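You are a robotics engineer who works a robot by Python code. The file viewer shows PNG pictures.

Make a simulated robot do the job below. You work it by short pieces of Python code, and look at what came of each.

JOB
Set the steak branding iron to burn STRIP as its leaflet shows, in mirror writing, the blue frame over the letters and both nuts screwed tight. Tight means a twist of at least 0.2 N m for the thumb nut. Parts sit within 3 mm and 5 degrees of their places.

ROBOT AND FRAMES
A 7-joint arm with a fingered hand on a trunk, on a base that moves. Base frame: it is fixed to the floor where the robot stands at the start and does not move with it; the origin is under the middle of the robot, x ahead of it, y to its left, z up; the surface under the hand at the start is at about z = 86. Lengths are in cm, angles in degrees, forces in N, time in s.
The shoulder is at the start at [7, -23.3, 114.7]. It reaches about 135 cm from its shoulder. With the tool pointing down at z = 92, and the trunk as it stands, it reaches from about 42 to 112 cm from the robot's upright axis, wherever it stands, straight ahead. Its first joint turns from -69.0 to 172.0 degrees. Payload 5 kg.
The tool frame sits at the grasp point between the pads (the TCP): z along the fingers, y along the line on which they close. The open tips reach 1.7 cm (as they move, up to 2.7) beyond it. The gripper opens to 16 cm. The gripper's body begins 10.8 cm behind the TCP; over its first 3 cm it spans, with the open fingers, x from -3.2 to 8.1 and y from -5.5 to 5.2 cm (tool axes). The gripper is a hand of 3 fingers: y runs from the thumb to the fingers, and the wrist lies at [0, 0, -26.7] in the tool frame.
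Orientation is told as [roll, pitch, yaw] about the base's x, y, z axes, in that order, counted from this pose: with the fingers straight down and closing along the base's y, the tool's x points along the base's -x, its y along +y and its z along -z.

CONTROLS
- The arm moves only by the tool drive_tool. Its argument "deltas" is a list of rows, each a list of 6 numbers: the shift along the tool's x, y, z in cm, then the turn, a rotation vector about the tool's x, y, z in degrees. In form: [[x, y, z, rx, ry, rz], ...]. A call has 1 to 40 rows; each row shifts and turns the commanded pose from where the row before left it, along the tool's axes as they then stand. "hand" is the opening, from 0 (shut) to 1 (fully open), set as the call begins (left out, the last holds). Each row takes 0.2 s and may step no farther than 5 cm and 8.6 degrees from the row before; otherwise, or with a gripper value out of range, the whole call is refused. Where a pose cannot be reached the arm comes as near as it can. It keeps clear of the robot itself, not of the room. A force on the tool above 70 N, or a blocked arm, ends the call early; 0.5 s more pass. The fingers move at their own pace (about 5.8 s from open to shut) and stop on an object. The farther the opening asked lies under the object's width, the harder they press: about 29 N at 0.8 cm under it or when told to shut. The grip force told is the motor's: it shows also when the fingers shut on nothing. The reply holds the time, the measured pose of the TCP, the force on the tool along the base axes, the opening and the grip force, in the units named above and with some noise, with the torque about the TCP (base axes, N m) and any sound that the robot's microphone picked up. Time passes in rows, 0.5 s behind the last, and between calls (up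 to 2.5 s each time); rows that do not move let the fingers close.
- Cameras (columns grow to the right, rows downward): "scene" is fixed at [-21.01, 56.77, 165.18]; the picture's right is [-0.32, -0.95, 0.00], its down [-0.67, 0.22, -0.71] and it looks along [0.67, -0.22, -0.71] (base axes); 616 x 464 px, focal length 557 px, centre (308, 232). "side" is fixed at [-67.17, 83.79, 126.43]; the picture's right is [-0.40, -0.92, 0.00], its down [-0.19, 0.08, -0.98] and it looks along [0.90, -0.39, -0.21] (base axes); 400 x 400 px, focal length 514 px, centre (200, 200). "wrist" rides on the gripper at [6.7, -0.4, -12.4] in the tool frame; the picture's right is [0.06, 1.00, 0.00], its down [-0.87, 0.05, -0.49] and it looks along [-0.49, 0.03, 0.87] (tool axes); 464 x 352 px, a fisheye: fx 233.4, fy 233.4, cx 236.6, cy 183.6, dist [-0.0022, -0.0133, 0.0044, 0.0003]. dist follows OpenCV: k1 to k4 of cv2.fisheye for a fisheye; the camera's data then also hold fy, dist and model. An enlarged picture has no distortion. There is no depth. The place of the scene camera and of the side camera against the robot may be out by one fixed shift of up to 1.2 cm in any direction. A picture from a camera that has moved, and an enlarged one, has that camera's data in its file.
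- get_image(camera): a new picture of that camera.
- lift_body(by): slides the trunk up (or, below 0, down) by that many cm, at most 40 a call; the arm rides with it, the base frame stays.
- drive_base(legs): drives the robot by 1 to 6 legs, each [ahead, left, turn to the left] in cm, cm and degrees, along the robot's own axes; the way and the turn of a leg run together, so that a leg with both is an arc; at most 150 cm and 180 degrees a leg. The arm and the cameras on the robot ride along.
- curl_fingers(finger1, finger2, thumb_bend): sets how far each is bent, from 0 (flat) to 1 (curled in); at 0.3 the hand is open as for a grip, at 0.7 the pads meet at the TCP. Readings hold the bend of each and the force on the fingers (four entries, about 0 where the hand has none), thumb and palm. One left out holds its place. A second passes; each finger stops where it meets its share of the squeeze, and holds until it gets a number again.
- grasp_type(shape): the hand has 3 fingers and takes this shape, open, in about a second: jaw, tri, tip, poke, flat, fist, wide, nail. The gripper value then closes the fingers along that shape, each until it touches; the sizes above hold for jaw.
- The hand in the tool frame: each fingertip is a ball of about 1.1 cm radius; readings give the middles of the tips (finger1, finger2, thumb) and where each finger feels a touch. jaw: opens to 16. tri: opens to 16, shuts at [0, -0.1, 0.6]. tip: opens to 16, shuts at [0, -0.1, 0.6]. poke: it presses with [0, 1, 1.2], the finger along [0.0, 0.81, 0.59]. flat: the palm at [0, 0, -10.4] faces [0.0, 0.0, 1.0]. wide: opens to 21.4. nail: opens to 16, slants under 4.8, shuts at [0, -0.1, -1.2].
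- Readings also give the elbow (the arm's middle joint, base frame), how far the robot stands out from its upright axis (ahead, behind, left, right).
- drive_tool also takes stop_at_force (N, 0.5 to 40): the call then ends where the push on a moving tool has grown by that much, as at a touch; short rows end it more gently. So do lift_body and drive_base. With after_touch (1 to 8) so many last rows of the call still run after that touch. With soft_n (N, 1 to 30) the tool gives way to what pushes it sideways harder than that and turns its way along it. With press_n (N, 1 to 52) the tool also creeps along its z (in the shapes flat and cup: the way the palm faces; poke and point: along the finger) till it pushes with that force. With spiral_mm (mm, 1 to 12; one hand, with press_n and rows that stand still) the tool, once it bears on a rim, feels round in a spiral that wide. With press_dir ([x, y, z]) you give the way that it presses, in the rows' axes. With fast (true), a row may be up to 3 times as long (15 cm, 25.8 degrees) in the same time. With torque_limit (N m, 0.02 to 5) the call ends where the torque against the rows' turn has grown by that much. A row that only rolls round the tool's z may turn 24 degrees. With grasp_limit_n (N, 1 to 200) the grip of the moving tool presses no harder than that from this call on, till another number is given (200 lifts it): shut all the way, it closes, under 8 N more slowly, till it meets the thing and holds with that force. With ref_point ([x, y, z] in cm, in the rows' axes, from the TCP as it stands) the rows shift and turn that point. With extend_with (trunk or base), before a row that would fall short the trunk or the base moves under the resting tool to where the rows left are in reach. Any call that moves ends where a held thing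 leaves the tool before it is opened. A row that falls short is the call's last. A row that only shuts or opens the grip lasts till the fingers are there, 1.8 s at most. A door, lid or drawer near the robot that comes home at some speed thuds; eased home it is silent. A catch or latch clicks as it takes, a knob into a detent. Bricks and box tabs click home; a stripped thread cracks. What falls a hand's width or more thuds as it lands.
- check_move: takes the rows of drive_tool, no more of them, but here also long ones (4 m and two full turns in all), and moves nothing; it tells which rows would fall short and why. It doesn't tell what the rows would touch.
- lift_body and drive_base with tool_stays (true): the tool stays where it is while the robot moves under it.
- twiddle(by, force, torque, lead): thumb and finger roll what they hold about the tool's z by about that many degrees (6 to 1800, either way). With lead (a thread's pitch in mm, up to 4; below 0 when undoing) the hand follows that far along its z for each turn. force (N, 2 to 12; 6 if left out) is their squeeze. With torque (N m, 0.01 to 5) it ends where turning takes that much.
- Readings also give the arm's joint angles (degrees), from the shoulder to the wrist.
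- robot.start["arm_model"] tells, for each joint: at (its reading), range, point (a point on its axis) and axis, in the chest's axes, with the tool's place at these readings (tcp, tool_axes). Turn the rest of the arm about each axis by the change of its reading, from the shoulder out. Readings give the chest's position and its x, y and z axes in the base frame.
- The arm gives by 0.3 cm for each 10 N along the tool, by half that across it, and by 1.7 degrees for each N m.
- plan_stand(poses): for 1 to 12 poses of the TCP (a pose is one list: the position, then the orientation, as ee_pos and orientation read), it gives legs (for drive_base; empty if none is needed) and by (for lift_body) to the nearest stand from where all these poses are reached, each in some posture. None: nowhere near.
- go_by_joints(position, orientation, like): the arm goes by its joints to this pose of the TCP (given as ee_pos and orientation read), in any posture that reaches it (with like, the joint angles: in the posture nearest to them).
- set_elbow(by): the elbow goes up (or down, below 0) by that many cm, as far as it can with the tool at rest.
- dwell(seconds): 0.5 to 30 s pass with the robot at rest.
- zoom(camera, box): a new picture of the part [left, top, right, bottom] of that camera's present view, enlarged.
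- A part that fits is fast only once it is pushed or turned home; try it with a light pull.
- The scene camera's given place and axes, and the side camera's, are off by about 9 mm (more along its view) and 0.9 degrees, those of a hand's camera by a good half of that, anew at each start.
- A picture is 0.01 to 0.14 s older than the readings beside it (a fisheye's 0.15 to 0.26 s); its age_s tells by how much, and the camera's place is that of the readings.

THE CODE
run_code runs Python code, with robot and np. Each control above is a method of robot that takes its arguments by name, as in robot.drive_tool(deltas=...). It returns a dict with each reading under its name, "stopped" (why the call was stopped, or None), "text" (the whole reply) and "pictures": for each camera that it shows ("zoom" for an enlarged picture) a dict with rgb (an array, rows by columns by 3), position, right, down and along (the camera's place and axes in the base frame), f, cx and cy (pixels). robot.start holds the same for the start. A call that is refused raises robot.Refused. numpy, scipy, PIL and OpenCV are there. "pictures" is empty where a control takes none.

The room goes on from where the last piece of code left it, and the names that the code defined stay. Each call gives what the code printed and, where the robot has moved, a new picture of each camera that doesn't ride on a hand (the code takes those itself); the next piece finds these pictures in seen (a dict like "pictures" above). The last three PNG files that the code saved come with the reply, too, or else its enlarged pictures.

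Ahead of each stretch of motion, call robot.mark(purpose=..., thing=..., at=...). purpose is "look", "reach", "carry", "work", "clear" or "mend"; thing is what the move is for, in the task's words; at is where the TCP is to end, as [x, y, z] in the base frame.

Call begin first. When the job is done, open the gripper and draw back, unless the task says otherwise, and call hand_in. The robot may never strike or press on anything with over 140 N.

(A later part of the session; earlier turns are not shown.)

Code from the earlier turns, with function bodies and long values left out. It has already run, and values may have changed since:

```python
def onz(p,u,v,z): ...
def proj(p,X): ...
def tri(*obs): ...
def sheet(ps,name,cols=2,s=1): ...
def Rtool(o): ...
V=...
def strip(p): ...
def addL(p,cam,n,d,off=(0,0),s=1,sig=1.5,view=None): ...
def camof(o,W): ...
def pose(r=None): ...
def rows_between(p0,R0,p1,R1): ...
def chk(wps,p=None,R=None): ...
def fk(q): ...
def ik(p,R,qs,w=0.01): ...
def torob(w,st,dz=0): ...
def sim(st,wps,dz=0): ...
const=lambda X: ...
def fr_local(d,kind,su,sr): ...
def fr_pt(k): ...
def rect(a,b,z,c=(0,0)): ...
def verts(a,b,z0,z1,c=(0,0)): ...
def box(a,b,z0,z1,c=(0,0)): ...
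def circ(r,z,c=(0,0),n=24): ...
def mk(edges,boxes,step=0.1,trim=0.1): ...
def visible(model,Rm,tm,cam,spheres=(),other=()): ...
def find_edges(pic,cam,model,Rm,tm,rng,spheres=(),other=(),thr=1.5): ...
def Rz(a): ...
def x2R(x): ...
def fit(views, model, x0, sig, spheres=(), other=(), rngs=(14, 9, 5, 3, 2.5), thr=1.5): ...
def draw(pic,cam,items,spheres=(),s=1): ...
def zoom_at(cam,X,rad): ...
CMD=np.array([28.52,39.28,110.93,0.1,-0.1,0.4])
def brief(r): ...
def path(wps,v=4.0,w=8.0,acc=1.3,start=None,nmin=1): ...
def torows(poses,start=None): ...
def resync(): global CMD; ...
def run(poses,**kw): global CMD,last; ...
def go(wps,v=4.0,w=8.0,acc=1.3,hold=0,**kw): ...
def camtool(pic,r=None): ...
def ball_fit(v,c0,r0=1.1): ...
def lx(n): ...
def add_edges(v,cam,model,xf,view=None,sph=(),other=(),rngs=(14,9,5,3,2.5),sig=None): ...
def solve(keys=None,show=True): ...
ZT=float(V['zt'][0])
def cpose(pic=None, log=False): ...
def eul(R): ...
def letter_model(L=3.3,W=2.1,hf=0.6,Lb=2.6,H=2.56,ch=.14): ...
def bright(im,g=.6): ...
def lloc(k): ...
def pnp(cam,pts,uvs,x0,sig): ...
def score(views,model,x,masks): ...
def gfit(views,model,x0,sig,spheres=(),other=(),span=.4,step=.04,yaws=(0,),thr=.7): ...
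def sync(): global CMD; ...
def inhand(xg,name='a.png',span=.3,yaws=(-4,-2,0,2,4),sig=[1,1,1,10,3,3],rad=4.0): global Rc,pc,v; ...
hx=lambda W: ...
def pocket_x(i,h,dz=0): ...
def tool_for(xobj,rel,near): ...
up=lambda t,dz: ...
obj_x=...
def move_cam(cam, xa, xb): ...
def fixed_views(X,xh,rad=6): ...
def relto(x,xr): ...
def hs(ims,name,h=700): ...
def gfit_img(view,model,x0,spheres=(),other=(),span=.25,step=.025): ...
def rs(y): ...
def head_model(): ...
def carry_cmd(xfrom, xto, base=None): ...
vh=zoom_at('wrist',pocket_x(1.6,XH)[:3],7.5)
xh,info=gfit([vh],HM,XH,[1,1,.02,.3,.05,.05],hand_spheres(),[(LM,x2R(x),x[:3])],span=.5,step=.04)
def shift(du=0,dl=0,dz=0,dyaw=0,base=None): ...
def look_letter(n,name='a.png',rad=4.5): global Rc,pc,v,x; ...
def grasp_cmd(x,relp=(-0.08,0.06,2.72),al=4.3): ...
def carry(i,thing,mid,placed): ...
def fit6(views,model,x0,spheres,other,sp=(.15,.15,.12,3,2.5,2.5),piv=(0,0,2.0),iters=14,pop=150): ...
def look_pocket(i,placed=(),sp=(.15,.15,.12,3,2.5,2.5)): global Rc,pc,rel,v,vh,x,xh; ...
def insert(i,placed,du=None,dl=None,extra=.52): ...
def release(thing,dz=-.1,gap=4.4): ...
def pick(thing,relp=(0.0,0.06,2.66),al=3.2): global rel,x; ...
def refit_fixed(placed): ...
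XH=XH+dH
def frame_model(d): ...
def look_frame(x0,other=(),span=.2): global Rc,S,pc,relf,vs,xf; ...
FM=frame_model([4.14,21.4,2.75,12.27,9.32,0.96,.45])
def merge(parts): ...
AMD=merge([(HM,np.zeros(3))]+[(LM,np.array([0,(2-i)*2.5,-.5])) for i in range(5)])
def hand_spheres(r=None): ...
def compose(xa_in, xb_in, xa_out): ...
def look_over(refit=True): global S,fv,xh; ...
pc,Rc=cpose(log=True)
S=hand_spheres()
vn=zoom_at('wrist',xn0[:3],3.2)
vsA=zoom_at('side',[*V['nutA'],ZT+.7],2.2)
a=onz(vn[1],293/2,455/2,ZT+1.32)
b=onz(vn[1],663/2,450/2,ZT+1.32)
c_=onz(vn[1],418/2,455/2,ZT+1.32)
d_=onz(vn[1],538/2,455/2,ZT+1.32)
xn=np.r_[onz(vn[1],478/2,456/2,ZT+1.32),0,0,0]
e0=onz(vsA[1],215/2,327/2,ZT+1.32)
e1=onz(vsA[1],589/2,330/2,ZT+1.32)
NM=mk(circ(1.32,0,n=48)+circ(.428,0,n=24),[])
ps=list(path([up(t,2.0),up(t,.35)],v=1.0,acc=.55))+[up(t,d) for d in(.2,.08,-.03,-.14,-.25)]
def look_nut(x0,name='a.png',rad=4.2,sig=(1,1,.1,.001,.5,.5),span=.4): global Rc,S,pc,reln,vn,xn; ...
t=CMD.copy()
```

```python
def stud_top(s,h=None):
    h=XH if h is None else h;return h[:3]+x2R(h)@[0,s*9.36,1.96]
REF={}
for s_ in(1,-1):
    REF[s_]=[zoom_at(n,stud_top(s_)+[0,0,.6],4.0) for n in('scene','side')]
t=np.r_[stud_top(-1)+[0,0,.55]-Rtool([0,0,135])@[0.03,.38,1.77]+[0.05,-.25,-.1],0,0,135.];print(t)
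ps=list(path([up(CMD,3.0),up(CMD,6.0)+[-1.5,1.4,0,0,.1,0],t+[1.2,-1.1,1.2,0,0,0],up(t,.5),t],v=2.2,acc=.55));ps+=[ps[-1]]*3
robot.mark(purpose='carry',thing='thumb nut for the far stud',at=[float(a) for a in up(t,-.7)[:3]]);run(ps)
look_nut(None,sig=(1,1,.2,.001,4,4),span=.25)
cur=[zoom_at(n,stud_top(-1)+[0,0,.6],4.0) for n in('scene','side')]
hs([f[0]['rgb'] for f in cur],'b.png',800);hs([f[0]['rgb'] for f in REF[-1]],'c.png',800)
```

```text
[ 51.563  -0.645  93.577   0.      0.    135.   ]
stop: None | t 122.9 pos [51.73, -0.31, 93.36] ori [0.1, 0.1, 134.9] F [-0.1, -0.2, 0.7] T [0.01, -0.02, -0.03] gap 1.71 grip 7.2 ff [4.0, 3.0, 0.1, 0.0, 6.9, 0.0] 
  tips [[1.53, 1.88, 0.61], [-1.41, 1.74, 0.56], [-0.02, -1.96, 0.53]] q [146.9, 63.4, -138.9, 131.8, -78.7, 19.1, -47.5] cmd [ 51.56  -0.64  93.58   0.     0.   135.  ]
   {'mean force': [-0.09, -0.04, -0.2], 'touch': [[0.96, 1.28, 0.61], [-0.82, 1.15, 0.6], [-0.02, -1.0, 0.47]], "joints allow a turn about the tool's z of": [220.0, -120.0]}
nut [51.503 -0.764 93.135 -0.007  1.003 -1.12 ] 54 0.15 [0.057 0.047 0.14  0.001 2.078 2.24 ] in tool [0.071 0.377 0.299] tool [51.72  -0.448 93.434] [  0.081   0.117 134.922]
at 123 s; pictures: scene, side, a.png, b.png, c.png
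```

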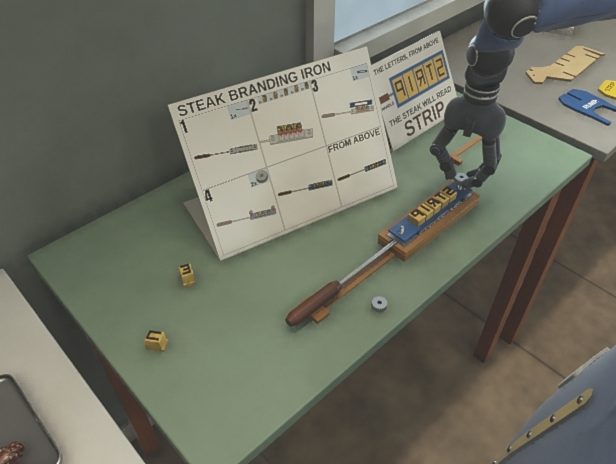

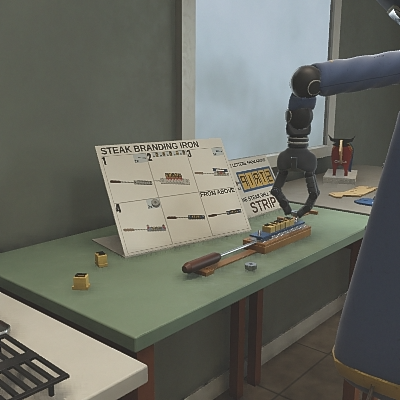

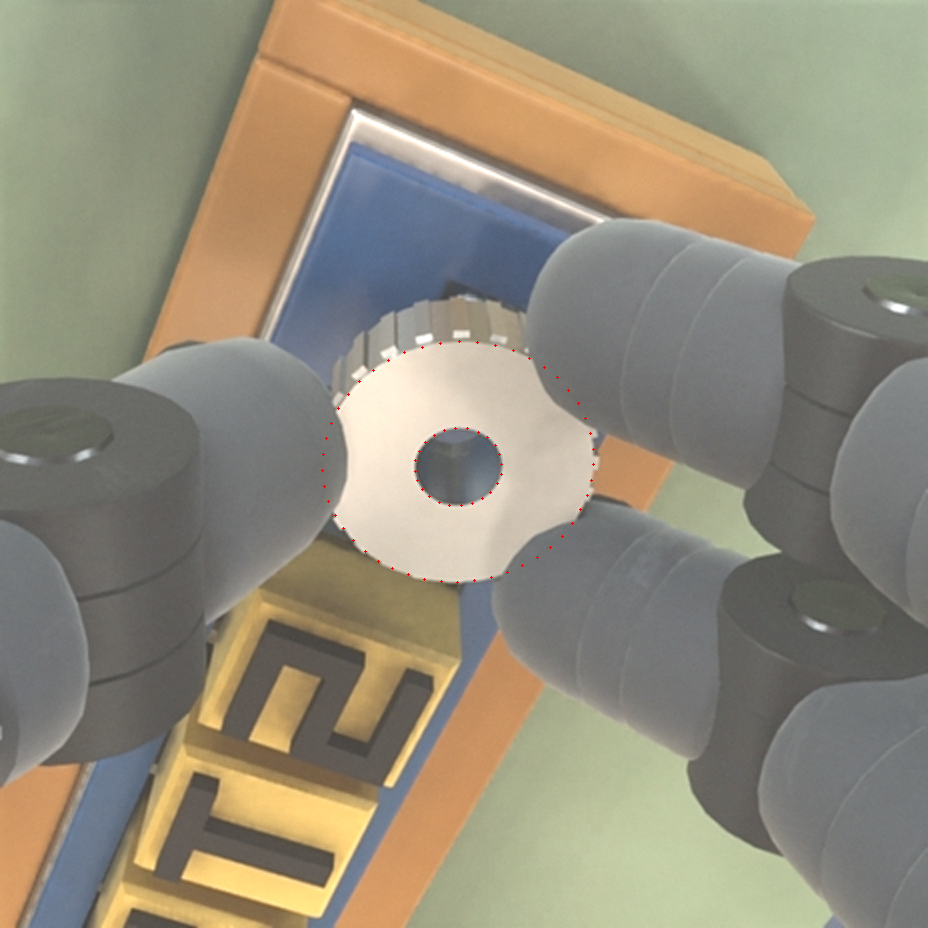

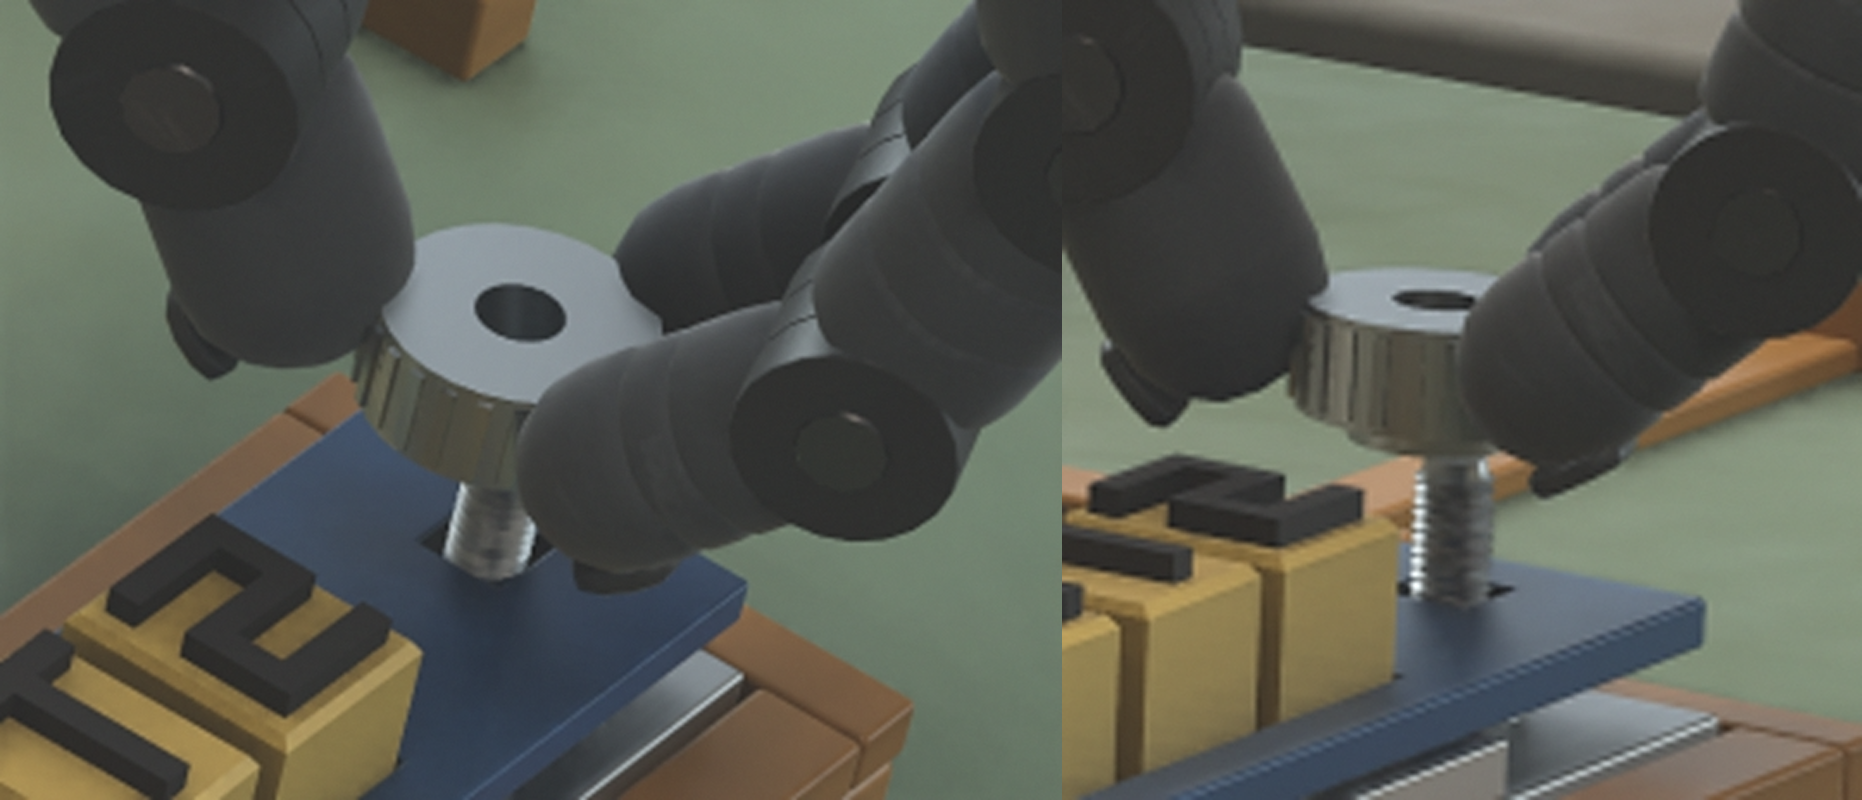

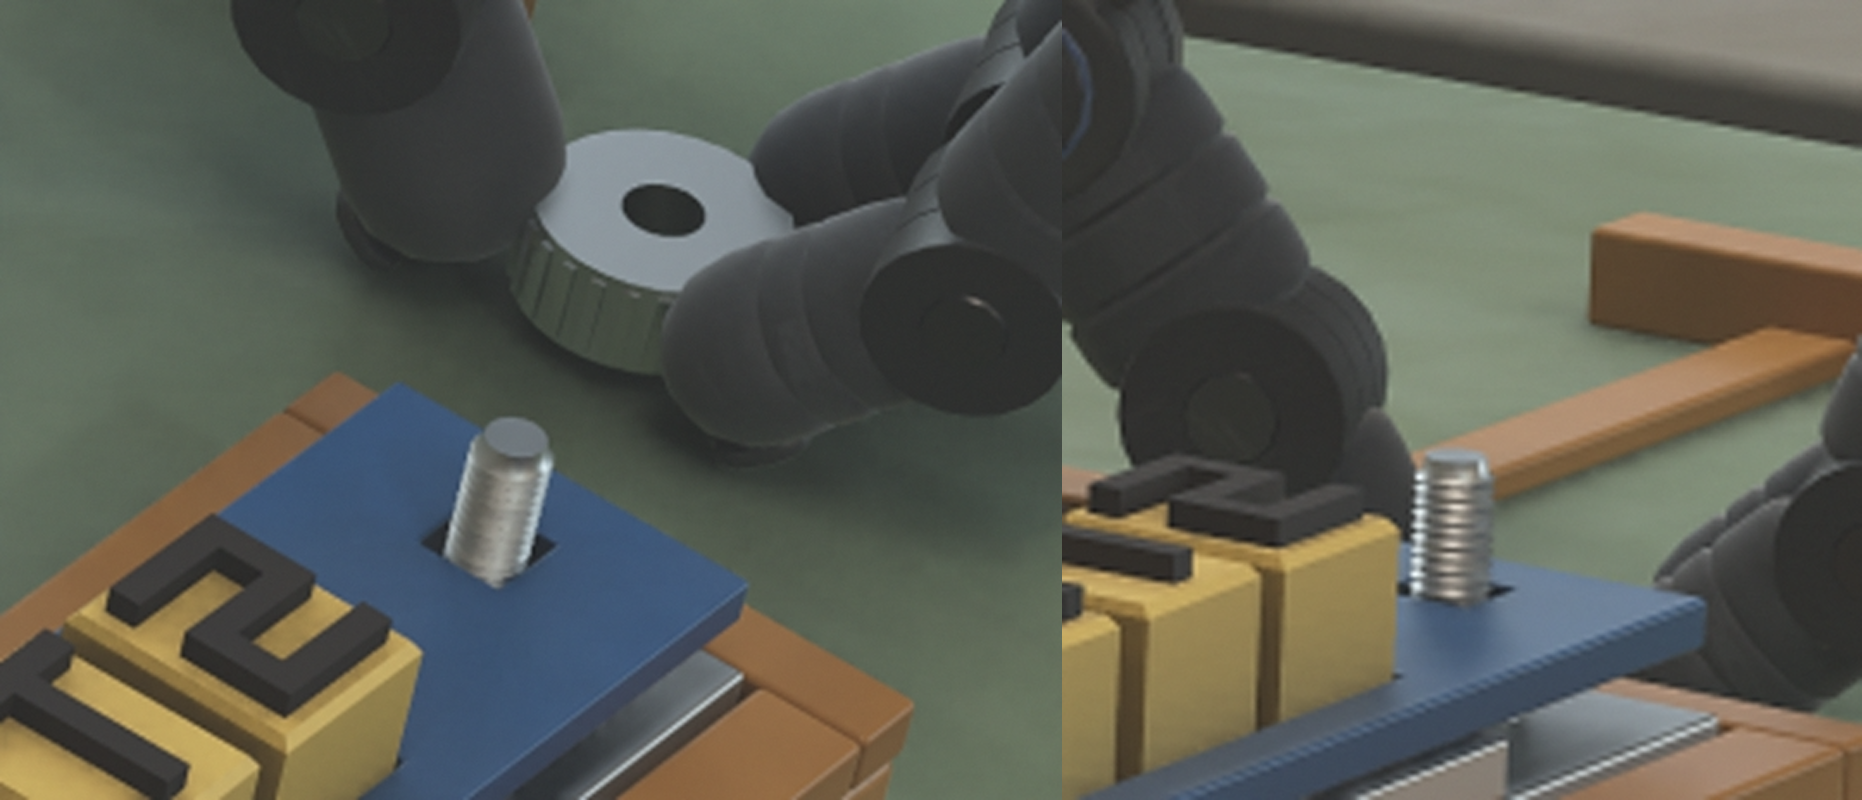

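```python
def tri2(fs,a,b): return tri((fs[0][1],a[0]*464/800,a[1]*464/800),(fs[1][1],(b[0]-1062)/2,b[1]/2))
N,e=tri2(cur,(520,312),(1434,299));ST2,e2=tri2(REF[-1],(515,437),(1455,457));print(N,e,ST2,e2,'offset u,l,z',Rz(25).T@(N-ST2))
ASM=merge([(AMD,np.zeros(3)),(FM,np.array([0,0,.55]))])
NB=dict(NM,boxes=[box(2.7,2.7,-1.1,0)])
def head_from_wrist(s):
    global xh,vh
    vh=zoom_at('wrist',stud_top(s)+Rz(25)@[0,-s*1.5,-.5],5.8)
    xh,info=gfit([vh],ASM,XH,[1,1,.1,.15,.15,.15],S,[(NB,np.eye(3),xn[:3])],span=.56,step=.04)
    print('head',relto(xh,XH),info['n'],info['med'],'NUT top - stud top (u,l,z)',Rz(25).T@(xn[:3]-stud_top(s,xh)))
    sheet([draw(*vh,[(NB,xn),(ASM,xh)],S,2.5)],'a.png',1)
head_from_wrist(-1)
```

```text
[51.455 -0.443 92.971] [0.01, 0.01] [51.437 -0.746 91.346] [0.0, 0.0] offset u,l,z [0.144 0.267 1.626]
head [ 0.016 -0.395  0.002  0.046 -0.065 -0.01 ] 770 0.9 NUT top - stud top (u,l,z) [0.159 0.22  1.765]
at 123 s; pictures: a.png
```

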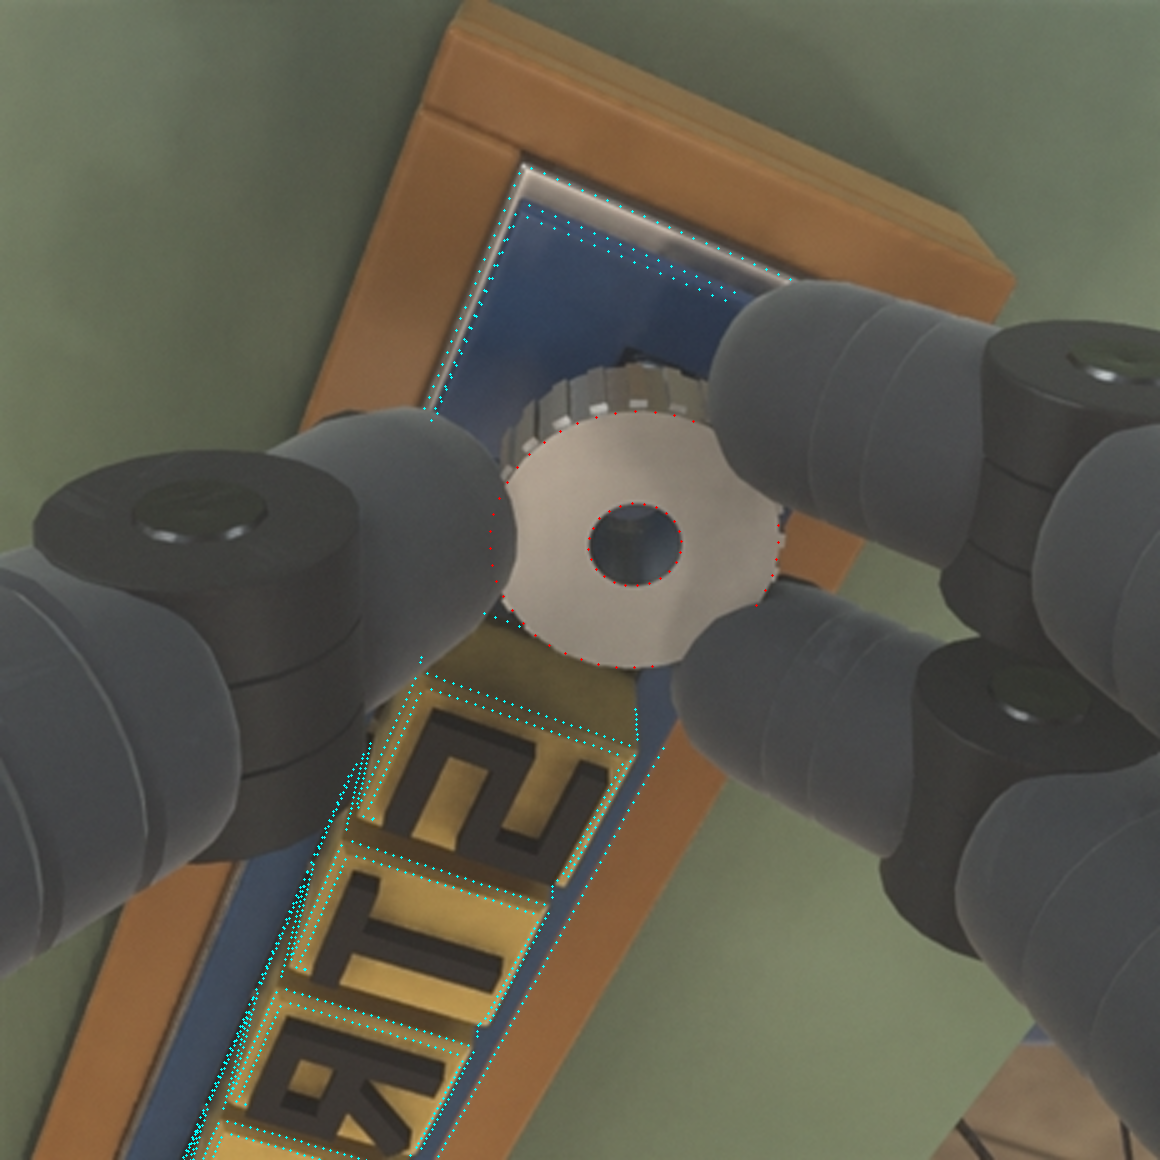

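```python
STD={-1:ST2}
def nut_fixed(s,g,name='b.png'):
    global cur,NF
    cur=[zoom_at(n,stud_top(s)+[0,0,.6],4.0) for n in('scene','side')];S_=[(c+Rz(25)@[0,.35,-.1],r*.95) for c,r in hand_spheres()]
    NF,info=fit6(cur,NM,np.r_[g,0,0,0],S_,[(ASM,x2R(XH),XH[:3])],sp=(.13,.13,.13,.01,.5,.5),piv=(0,0,0),iters=8,pop=120)
    print('fixed: nut top - stud top',Rz(25).T@(NF[:3]-STD[s]),'tilt',NF[4:],info['n'],info['med'],info['sd'])
    hs([draw(*f,[(NM,NF)],S_,2) for f in cur],name,800)
t=shift(-.14,-.25,-.06)
run([(CMD+t)/2,t,t,t,t])
nut_fixed(-1,ST2+[0,0,1.57]);look_nut(None,sig=(1,1,.2,.001,4,4),span=.25);head_from_wrist(-1)
```

```text
stop: None | t 124.0 pos [51.58, -0.83, 93.41] ori [0.1, 0.1, 134.9] F [0.8, 0.3, 0.0] T [-0.01, -0.03, 0.03] gap 1.71 grip 6.9 ff [4.0, 3.0, 0.0, 0.0, 6.9, 0.0] 
  tips [[1.53, 1.88, 0.61], [-1.41, 1.74, 0.56], [-0.02, -1.96, 0.53]] q [147.2, 64.0, -139.0, 132.0, -79.2, 19.1, -47.8] cmd [ 51.54  -0.93  93.52   0.     0.   135.  ]
   {'mean force': [0.45, -0.16, -0.4], 'touch': [[1.0, 1.33, 0.59], [-0.95, 1.25, 0.63], [-0.17, -1.01, 0.46]], "joints allow a turn about the tool's z of": [220.0, -120.0]}
fixed: nut top - stud top [-0.116 -0.07   1.62 ] tilt [ 0.431 -0.821] 97 0.22 [ 0.024  0.02   0.017 10.     0.767  0.752]
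nut [51.503 -1.244 93.152 -0.07   1.304 -1.192] 57 0.17 [0.055 0.044 0.133 0.001 2.049 2.187] in tool [0.072 0.378 0.297] tool [51.72  -0.925 93.449] [  0.036   0.066 134.87 ]
head [ 0.07  -0.469  0.076  0.006 -0.032 -0.015] 628 0.56 NUT top - stud top (u,l,z) [-0.091 -0.14   1.714]
at 124 s; pictures: scene, side, b.png, a.png
```

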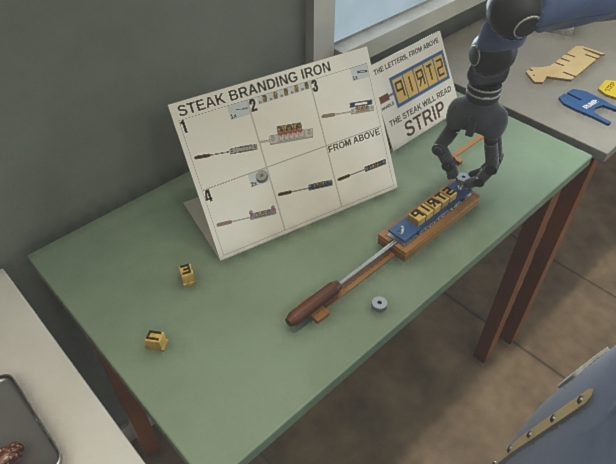

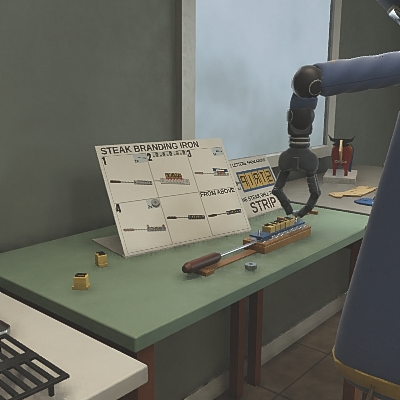

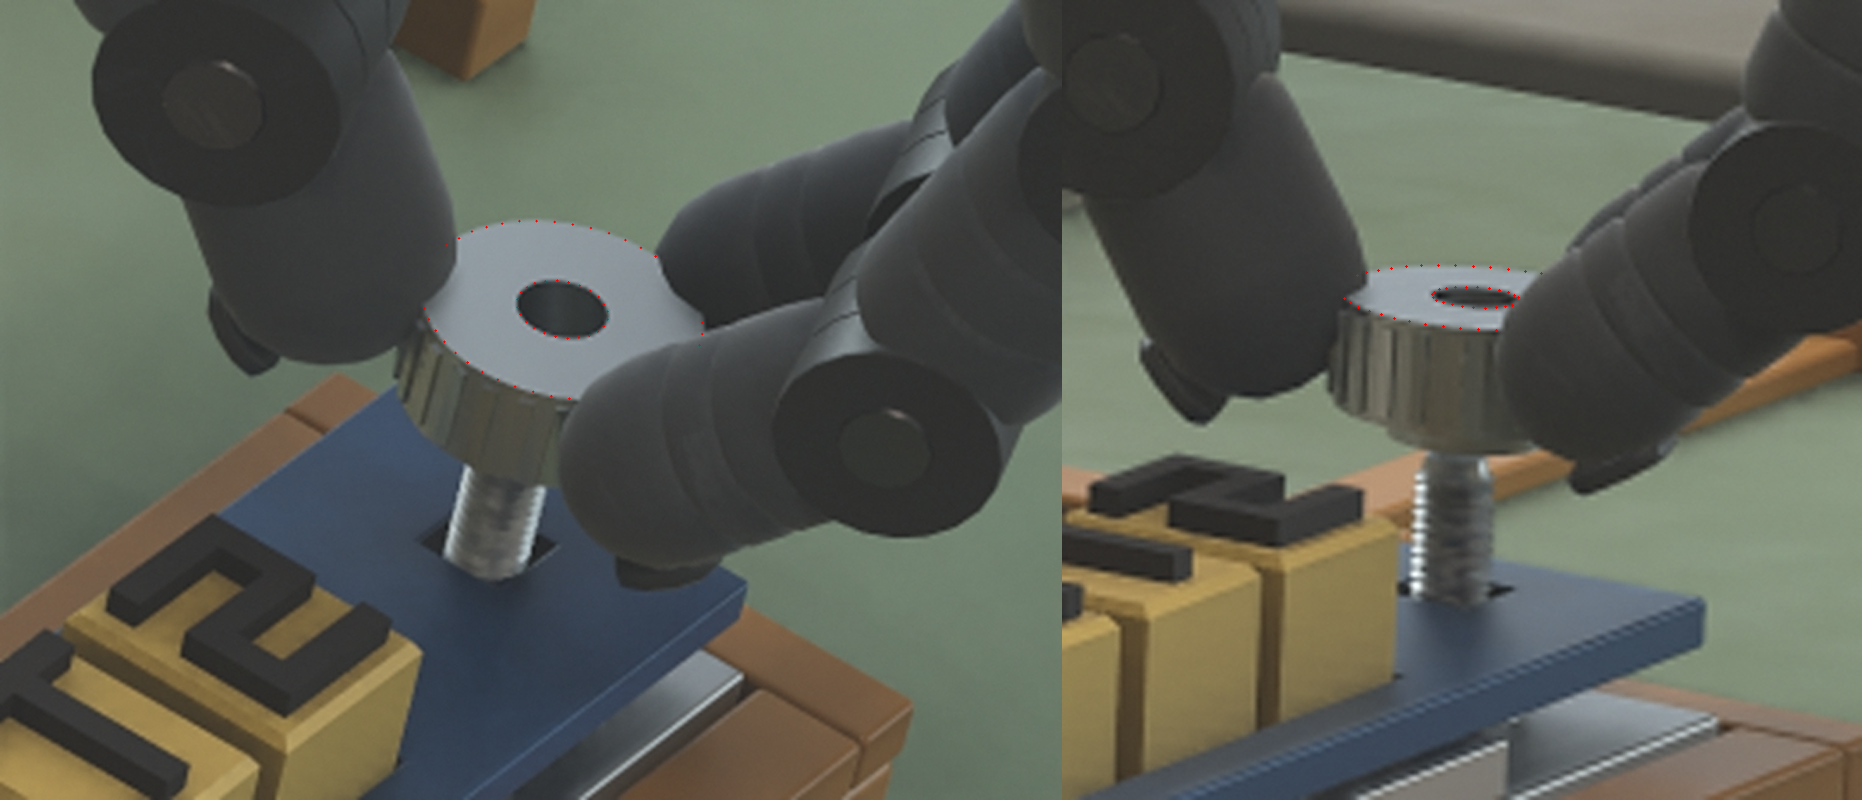

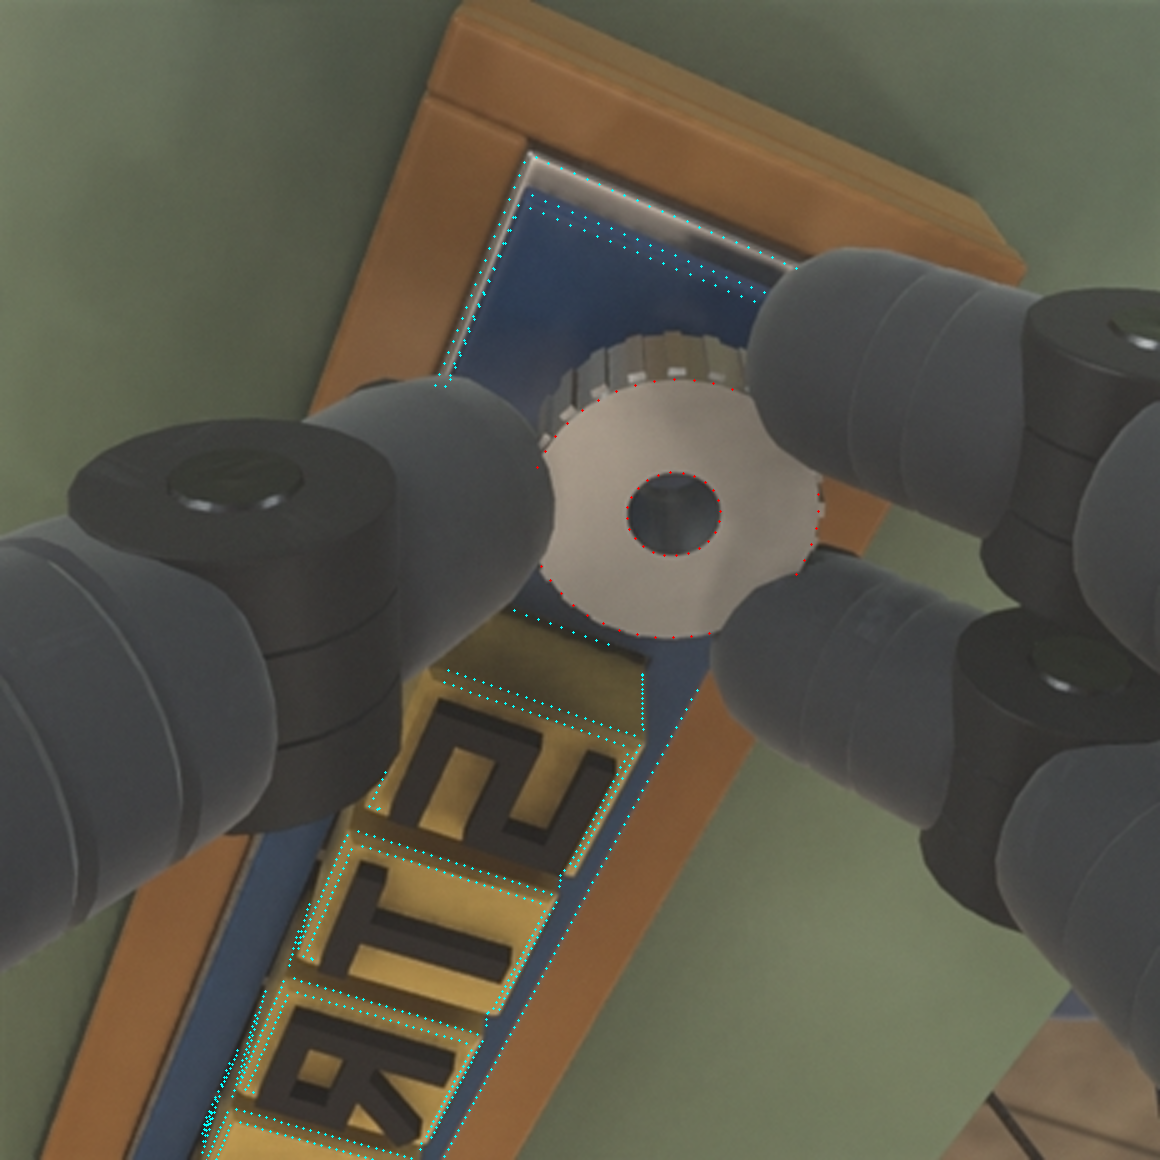

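```python
t=shift(.08,.05,0)
run([up(t,-d) for d in(.05,.15,.25,.35,.45,.55,.65,.75,.85)],stop_at_force=2.5)
last=robot.dwell(seconds=.5);brief(last)
nut_fixed(-1,ST2+[0,0,1.62+last['ee_pos'][2]-93.41]);look_nut(None,sig=(1,1,.2,.001,4,4),span=.25)
```

```text
stop: None | t 126.1 pos [51.81, -0.78, 92.64] ori [0.1, 0.1, 134.9] F [-0.8, 0.2, -0.9] T [0.02, 0.01, -0.01] gap 1.71 grip 7.2 ff [4.1, 3.3, 0.1, 0.0, 6.8, 0.1] 
  tips [[1.53, 1.88, 0.61], [-1.41, 1.74, 0.56], [-0.02, -1.96, 0.53]] q [146.9, 63.6, -139.9, 131.9, -78.2, 18.4, -47.7] cmd [ 51.59  -0.85  92.67   0.     0.   135.  ]
   {'touch': [[0.82, 1.25, 0.6], [-0.87, 1.16, 0.57], [-0.13, -1.01, 0.42]], "joints allow a turn about the tool's z of": [220.0, -120.0]}
stop: None | t 126.6 pos [51.81, -0.78, 92.65] ori [0.1, 0.1, 134.9] F [-0.2, -0.4, -0.2] T [0.0, 0.0, 0.01] gap 1.71 grip 7.3 ff [4.0, 3.2, 0.0, 0.0, 6.6, 0.1] 
  tips [[1.53, 1.88, 0.61], [-1.41, 1.74, 0.56], [-0.02, -1.96, 0.53]] q [146.9, 63.6, -139.9, 131.9, -78.2, 18.4, -47.7] cmd [ 51.59  -0.85  92.67   0.     0.   135.  ]
   {'mean force': [-0.04, -0.48, -0.62], 'touch': [[0.92, 1.28, 0.56], [-0.85, 1.17, 0.56], [-0.13, -1.0, 0.54]]}
fixed: nut top - stud top [ 0.032 -0.003  0.853] tilt [ 0.663 -0.292] 97 0.24 [ 0.024  0.02   0.017 10.     0.759  0.761]
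nut [51.467 -1.064 92.274 -0.089  1.419 -0.828] 55 0.22 [0.054 0.045 0.133 0.001 2.073 2.323] in tool [0.074 0.391 0.286] tool [51.692 -0.736 92.558] [  0.137   0.095 134.863]
at 127 s; pictures: scene, side, b.png, a.png
```

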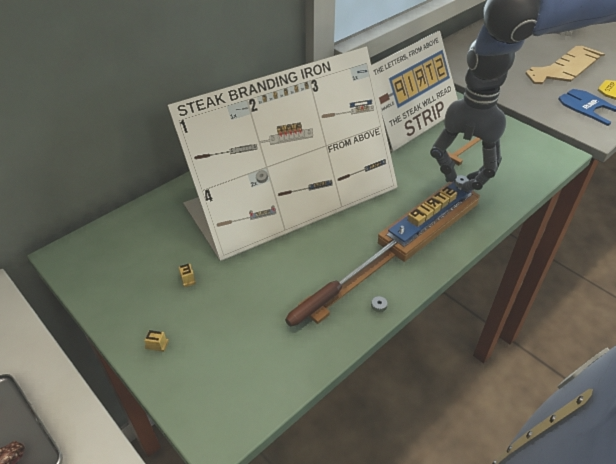

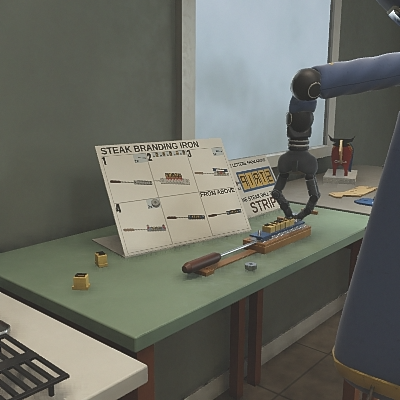

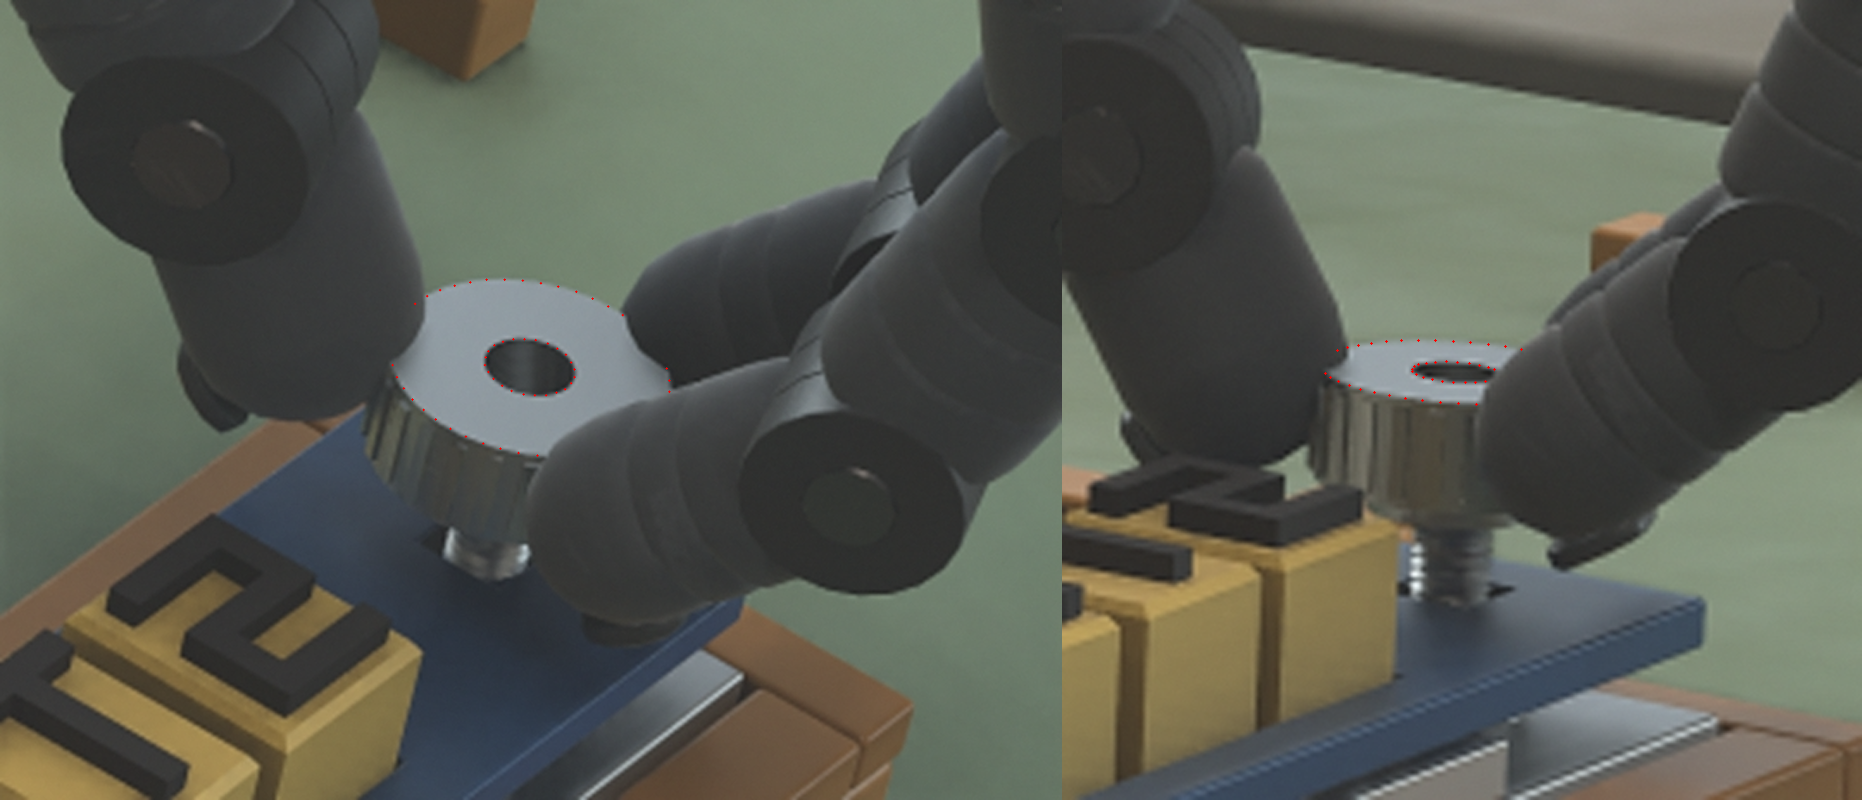

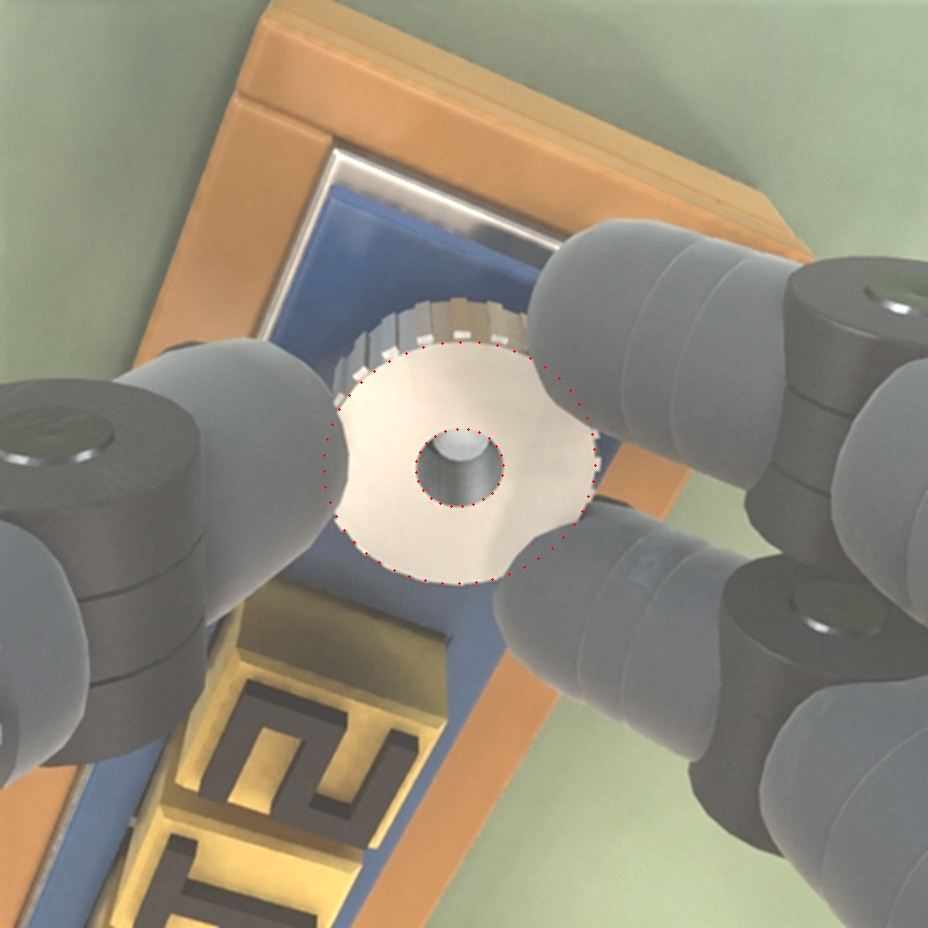

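```python
C0=CMD.copy();z0=last['ee_pos'][2]
run([up(C0,-d) for d in np.arange(.08,.97,.08)],stop_at_force=2.5)
last=robot.dwell(seconds=.5);brief(last)
nut_fixed(-1,ST2+[0,0,.853+last['ee_pos'][2]-z0]);look_nut(None,sig=(1,1,.2,.001,4,4),span=.25)
```

```text
stop: stopped in row 5: the force on the tool changed by as much as was asked; the commanded pose now lies on the row's line, as far along as the tool got | t 128.2 pos [51.72, -0.73, 92.38] ori [0.1, 0.1, 134.9] F [-1.2, -0.4, -2.8] T [-0.01, 0.02, 0.01] gap 1.66 grip 7.1 ff [4.2, 3.5, 0.1, 0.0, 6.4, 0.0] 
  tips [[1.53, 1.88, 0.61], [-1.41, 1.74, 0.56], [-0.02, -1.96, 0.53]] q [146.7, 63.7, -139.9, 132.1, -78.1, 18.1, -47.6] cmd [ 51.72  -0.73  92.38   0.1    0.1  134.9 ]
   {'touch': [[0.9, 1.3, 0.6], [-0.84, 1.28, 0.59], [-0.1, -1.02, 0.45]], "joints allow a turn about the tool's z of": [220.0, -120.0], 'stopped in row 5': "the force on the tool changed by as much as was asked; the commanded pose now lies on the row's line, as far along as the tool got"}
stop: None | t 128.7 pos [51.73, -0.73, 92.38] ori [0.1, 0.1, 134.9] F [-0.6, 0.7, -2.4] T [-0.03, 0.01, -0.01] gap 1.66 grip 7.2 ff [4.0, 3.7, 0.1, 0.1, 6.4, 0.1] 
  tips [[1.53, 1.88, 0.61], [-1.41, 1.74, 0.56], [-0.02, -1.96, 0.53]] q [146.6, 63.7, -139.9, 132.1, -78.1, 18.1, -47.6] cmd [ 51.72  -0.73  92.38   0.1    0.1  134.9 ]
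   {'mean force': [-0.65, 0.44, -2.65], 'touch': [[0.87, 1.3, 0.55], [-0.9, 1.13, 0.58], [-0.11, -1.0, 0.47]]}
fixed: nut top - stud top [-0.036  0.018  0.538] tilt [-0.267 -0.201] 93 0.21 [ 0.024  0.02   0.018 10.     0.79   0.797]
nut [51.452 -1.104 91.994 -0.008  0.725 -0.991] 55 0.18 [0.052 0.044 0.129 0.001 2.09  2.262] in tool [0.076 0.387 0.313] tool [51.672 -0.776 92.306] [  0.066   0.123 134.955]
at 129 s; pictures: scene, side, b.png, a.png
```

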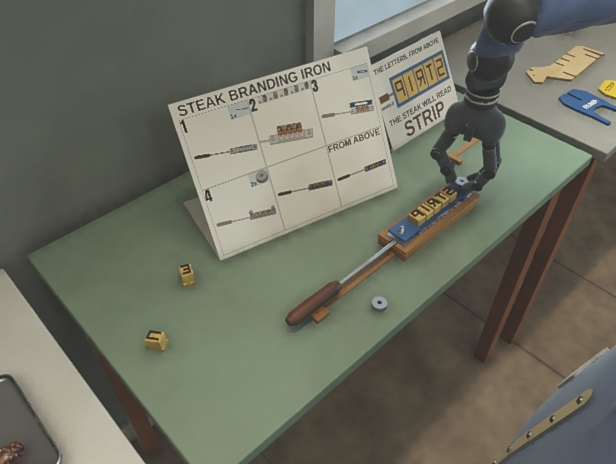

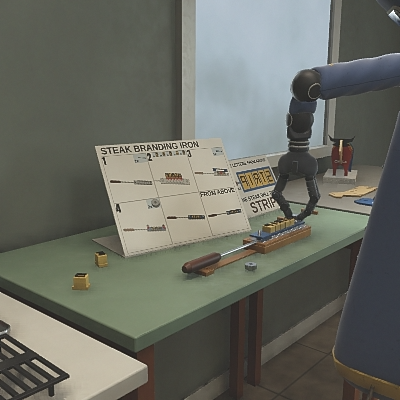

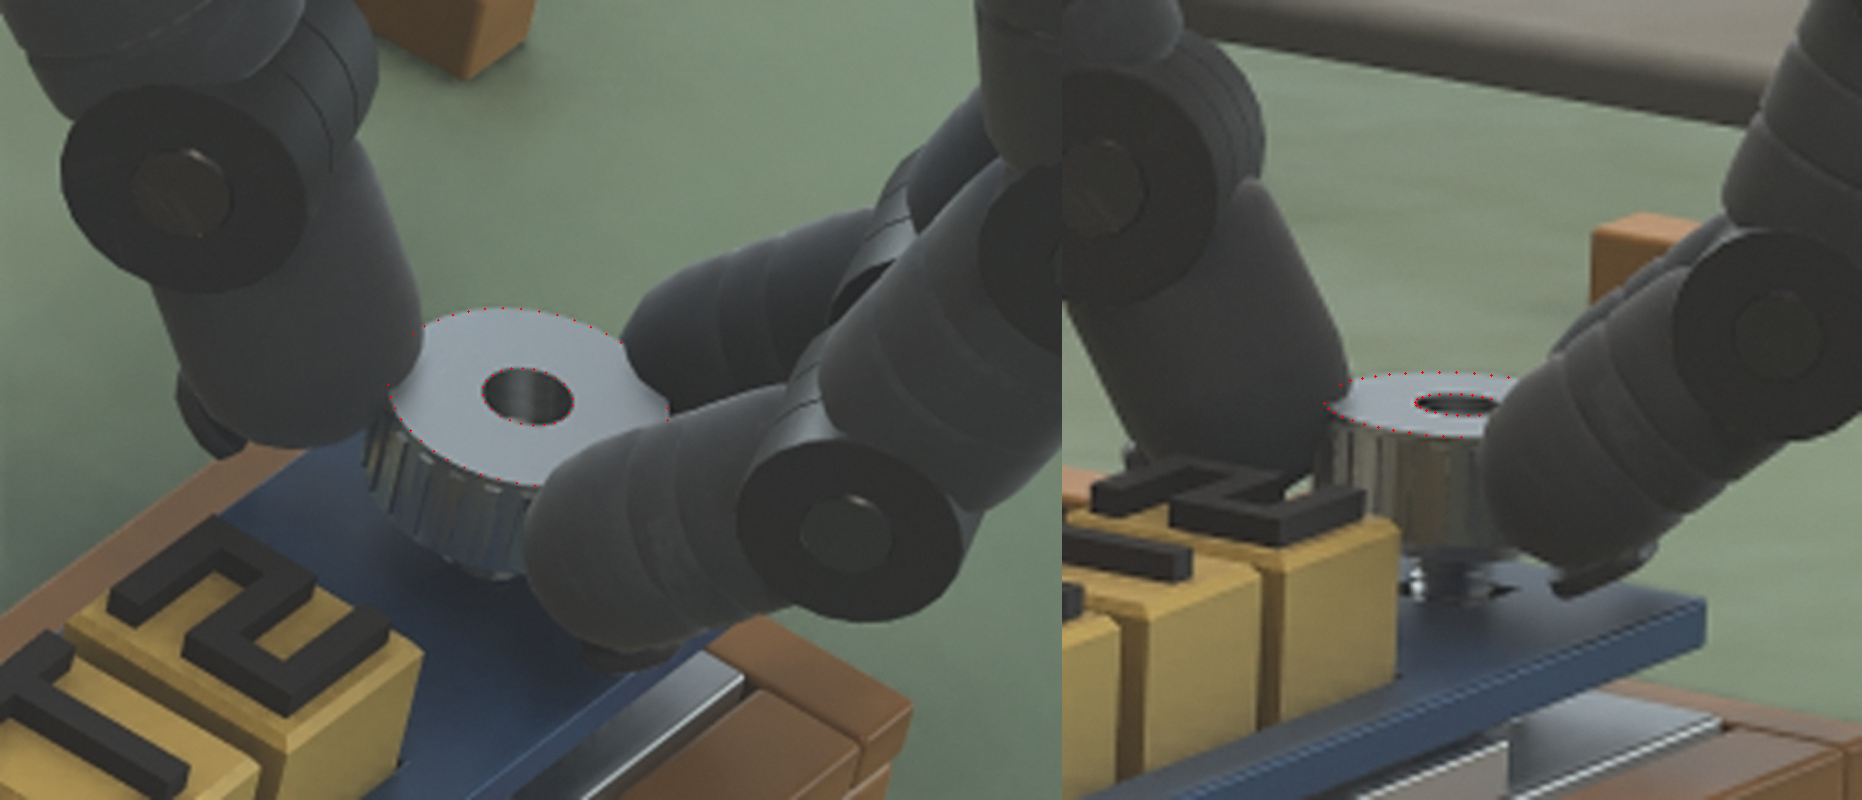

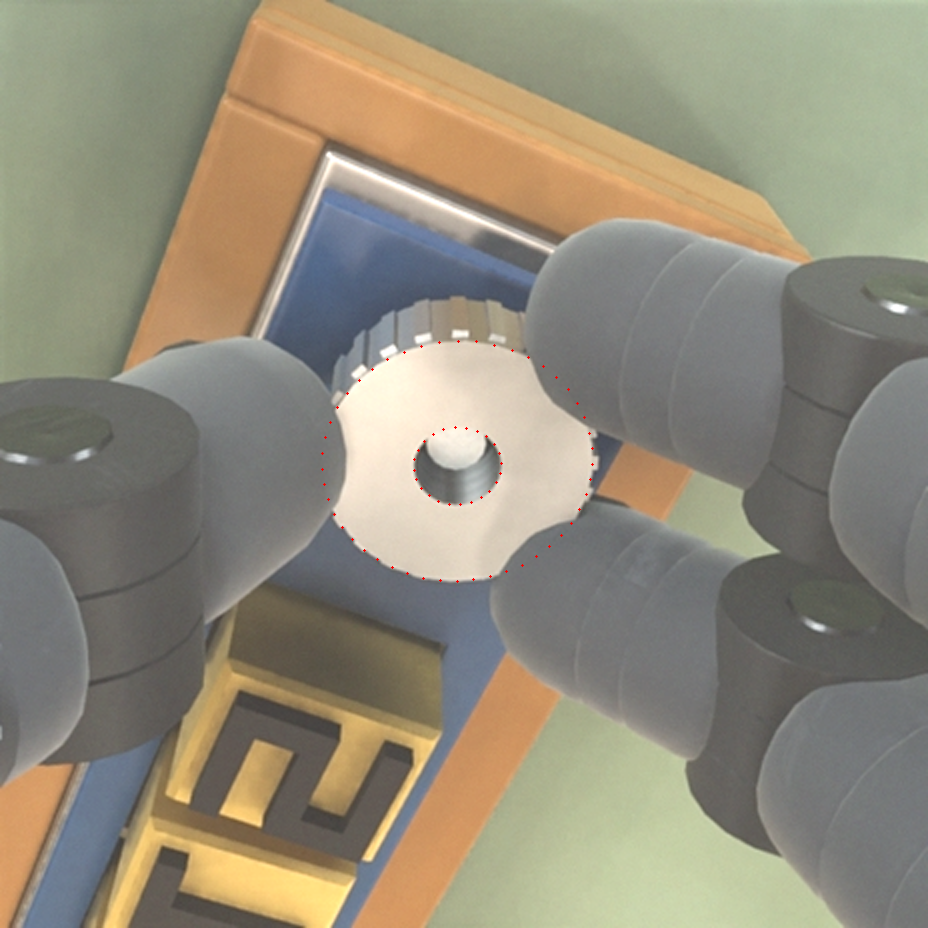

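```python
def clearance(psi,s,op=0.,h=1.1):
    # nut axis at the origin, z from the frame's top; h = height of the fingertip middles
    R=Rz(24.9).T@Rtool([0,0,psi]);pts=[]
    for x_,y_,a,r in((1.5,1.43+op,48,1.1),(-1.5,1.43+op,48,1.1),(0,-2.35-op,24,1.2)):
        sg=np.sign(y_);a=np.radians(a);c=np.array([x_,y_,0 if x_ else -.1]);d=np.array([0,sg*np.sin(a),-np.cos(a)]);n=np.array([0,sg*np.cos(a),np.sin(a)])
        for k in np.linspace(0,2.8,12): pts.append((c+k*d,r))
        for dx in(-1,0,1): pts.append((c+2.8*d+[dx*.5,0,0],1.3))
        for dx in(-.6,0,.6):
            for k in(-.7,0,.6): pts.append((c+(r+.05)*n+k*d+[dx,0,0],.12))
    lo=np.array([-1.35,3.25,0]);hi=np.array([1.35,15,1.63]);lo2=np.array([-1.1,3.5,0]);hi2=np.array([1.1,15,1.95]);m=9
    for p_,r in pts:
        q=R@p_+[0,0,h];q[1]*=-s
        for a,b in((lo,hi),(lo2,hi2)): m=min(m,np.linalg.norm(q-np.clip(q,a,b))-r)
    return m
for s_ in(-1,1):
    print(s_,[(p_,round(clearance(p_,s_),2),round(clearance(p_,s_,.6),2)) for p_ in range(50,185,10)].__repr__().replace('np.float64',''))
```

```text
-1 [(50, (-0.6), (-0.93)), (60, (-0.59), (-0.92)), (70, (-0.5), (-0.83)), (80, (-0.37), (-0.64)), (90, (-0.14), (-0.22)), (100, (0.2), (0.2)), (110, (0.52), (0.57)), (120, (0.79), (1.0)), (130, (1.11), (1.44)), (140, (1.17), (1.2)), (150, (0.73), (0.68)), (160, (0.29), (0.14)), (170, (-0.09), (-0.4)), (180, (-0.32), (-0.81))]
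1 [(50, (-0.32), (-0.81)), (60, (-0.08), (-0.39)), (70, (0.3), (0.15)), (80, (0.74), (0.69)), (90, (1.18), (1.21)), (100, (1.11), (1.43)), (110, (0.79), (0.99)), (120, (0.52), (0.57)), (130, (0.2), (0.19)), (140, (-0.15), (-0.23)), (150, (-0.37), (-0.65)), (160, (-0.5), (-0.84)), (170, (-0.59), (-0.92)), (180, (-0.6), (-0.93))]
at 129 s; pictures: none, as the robot has not moved
```

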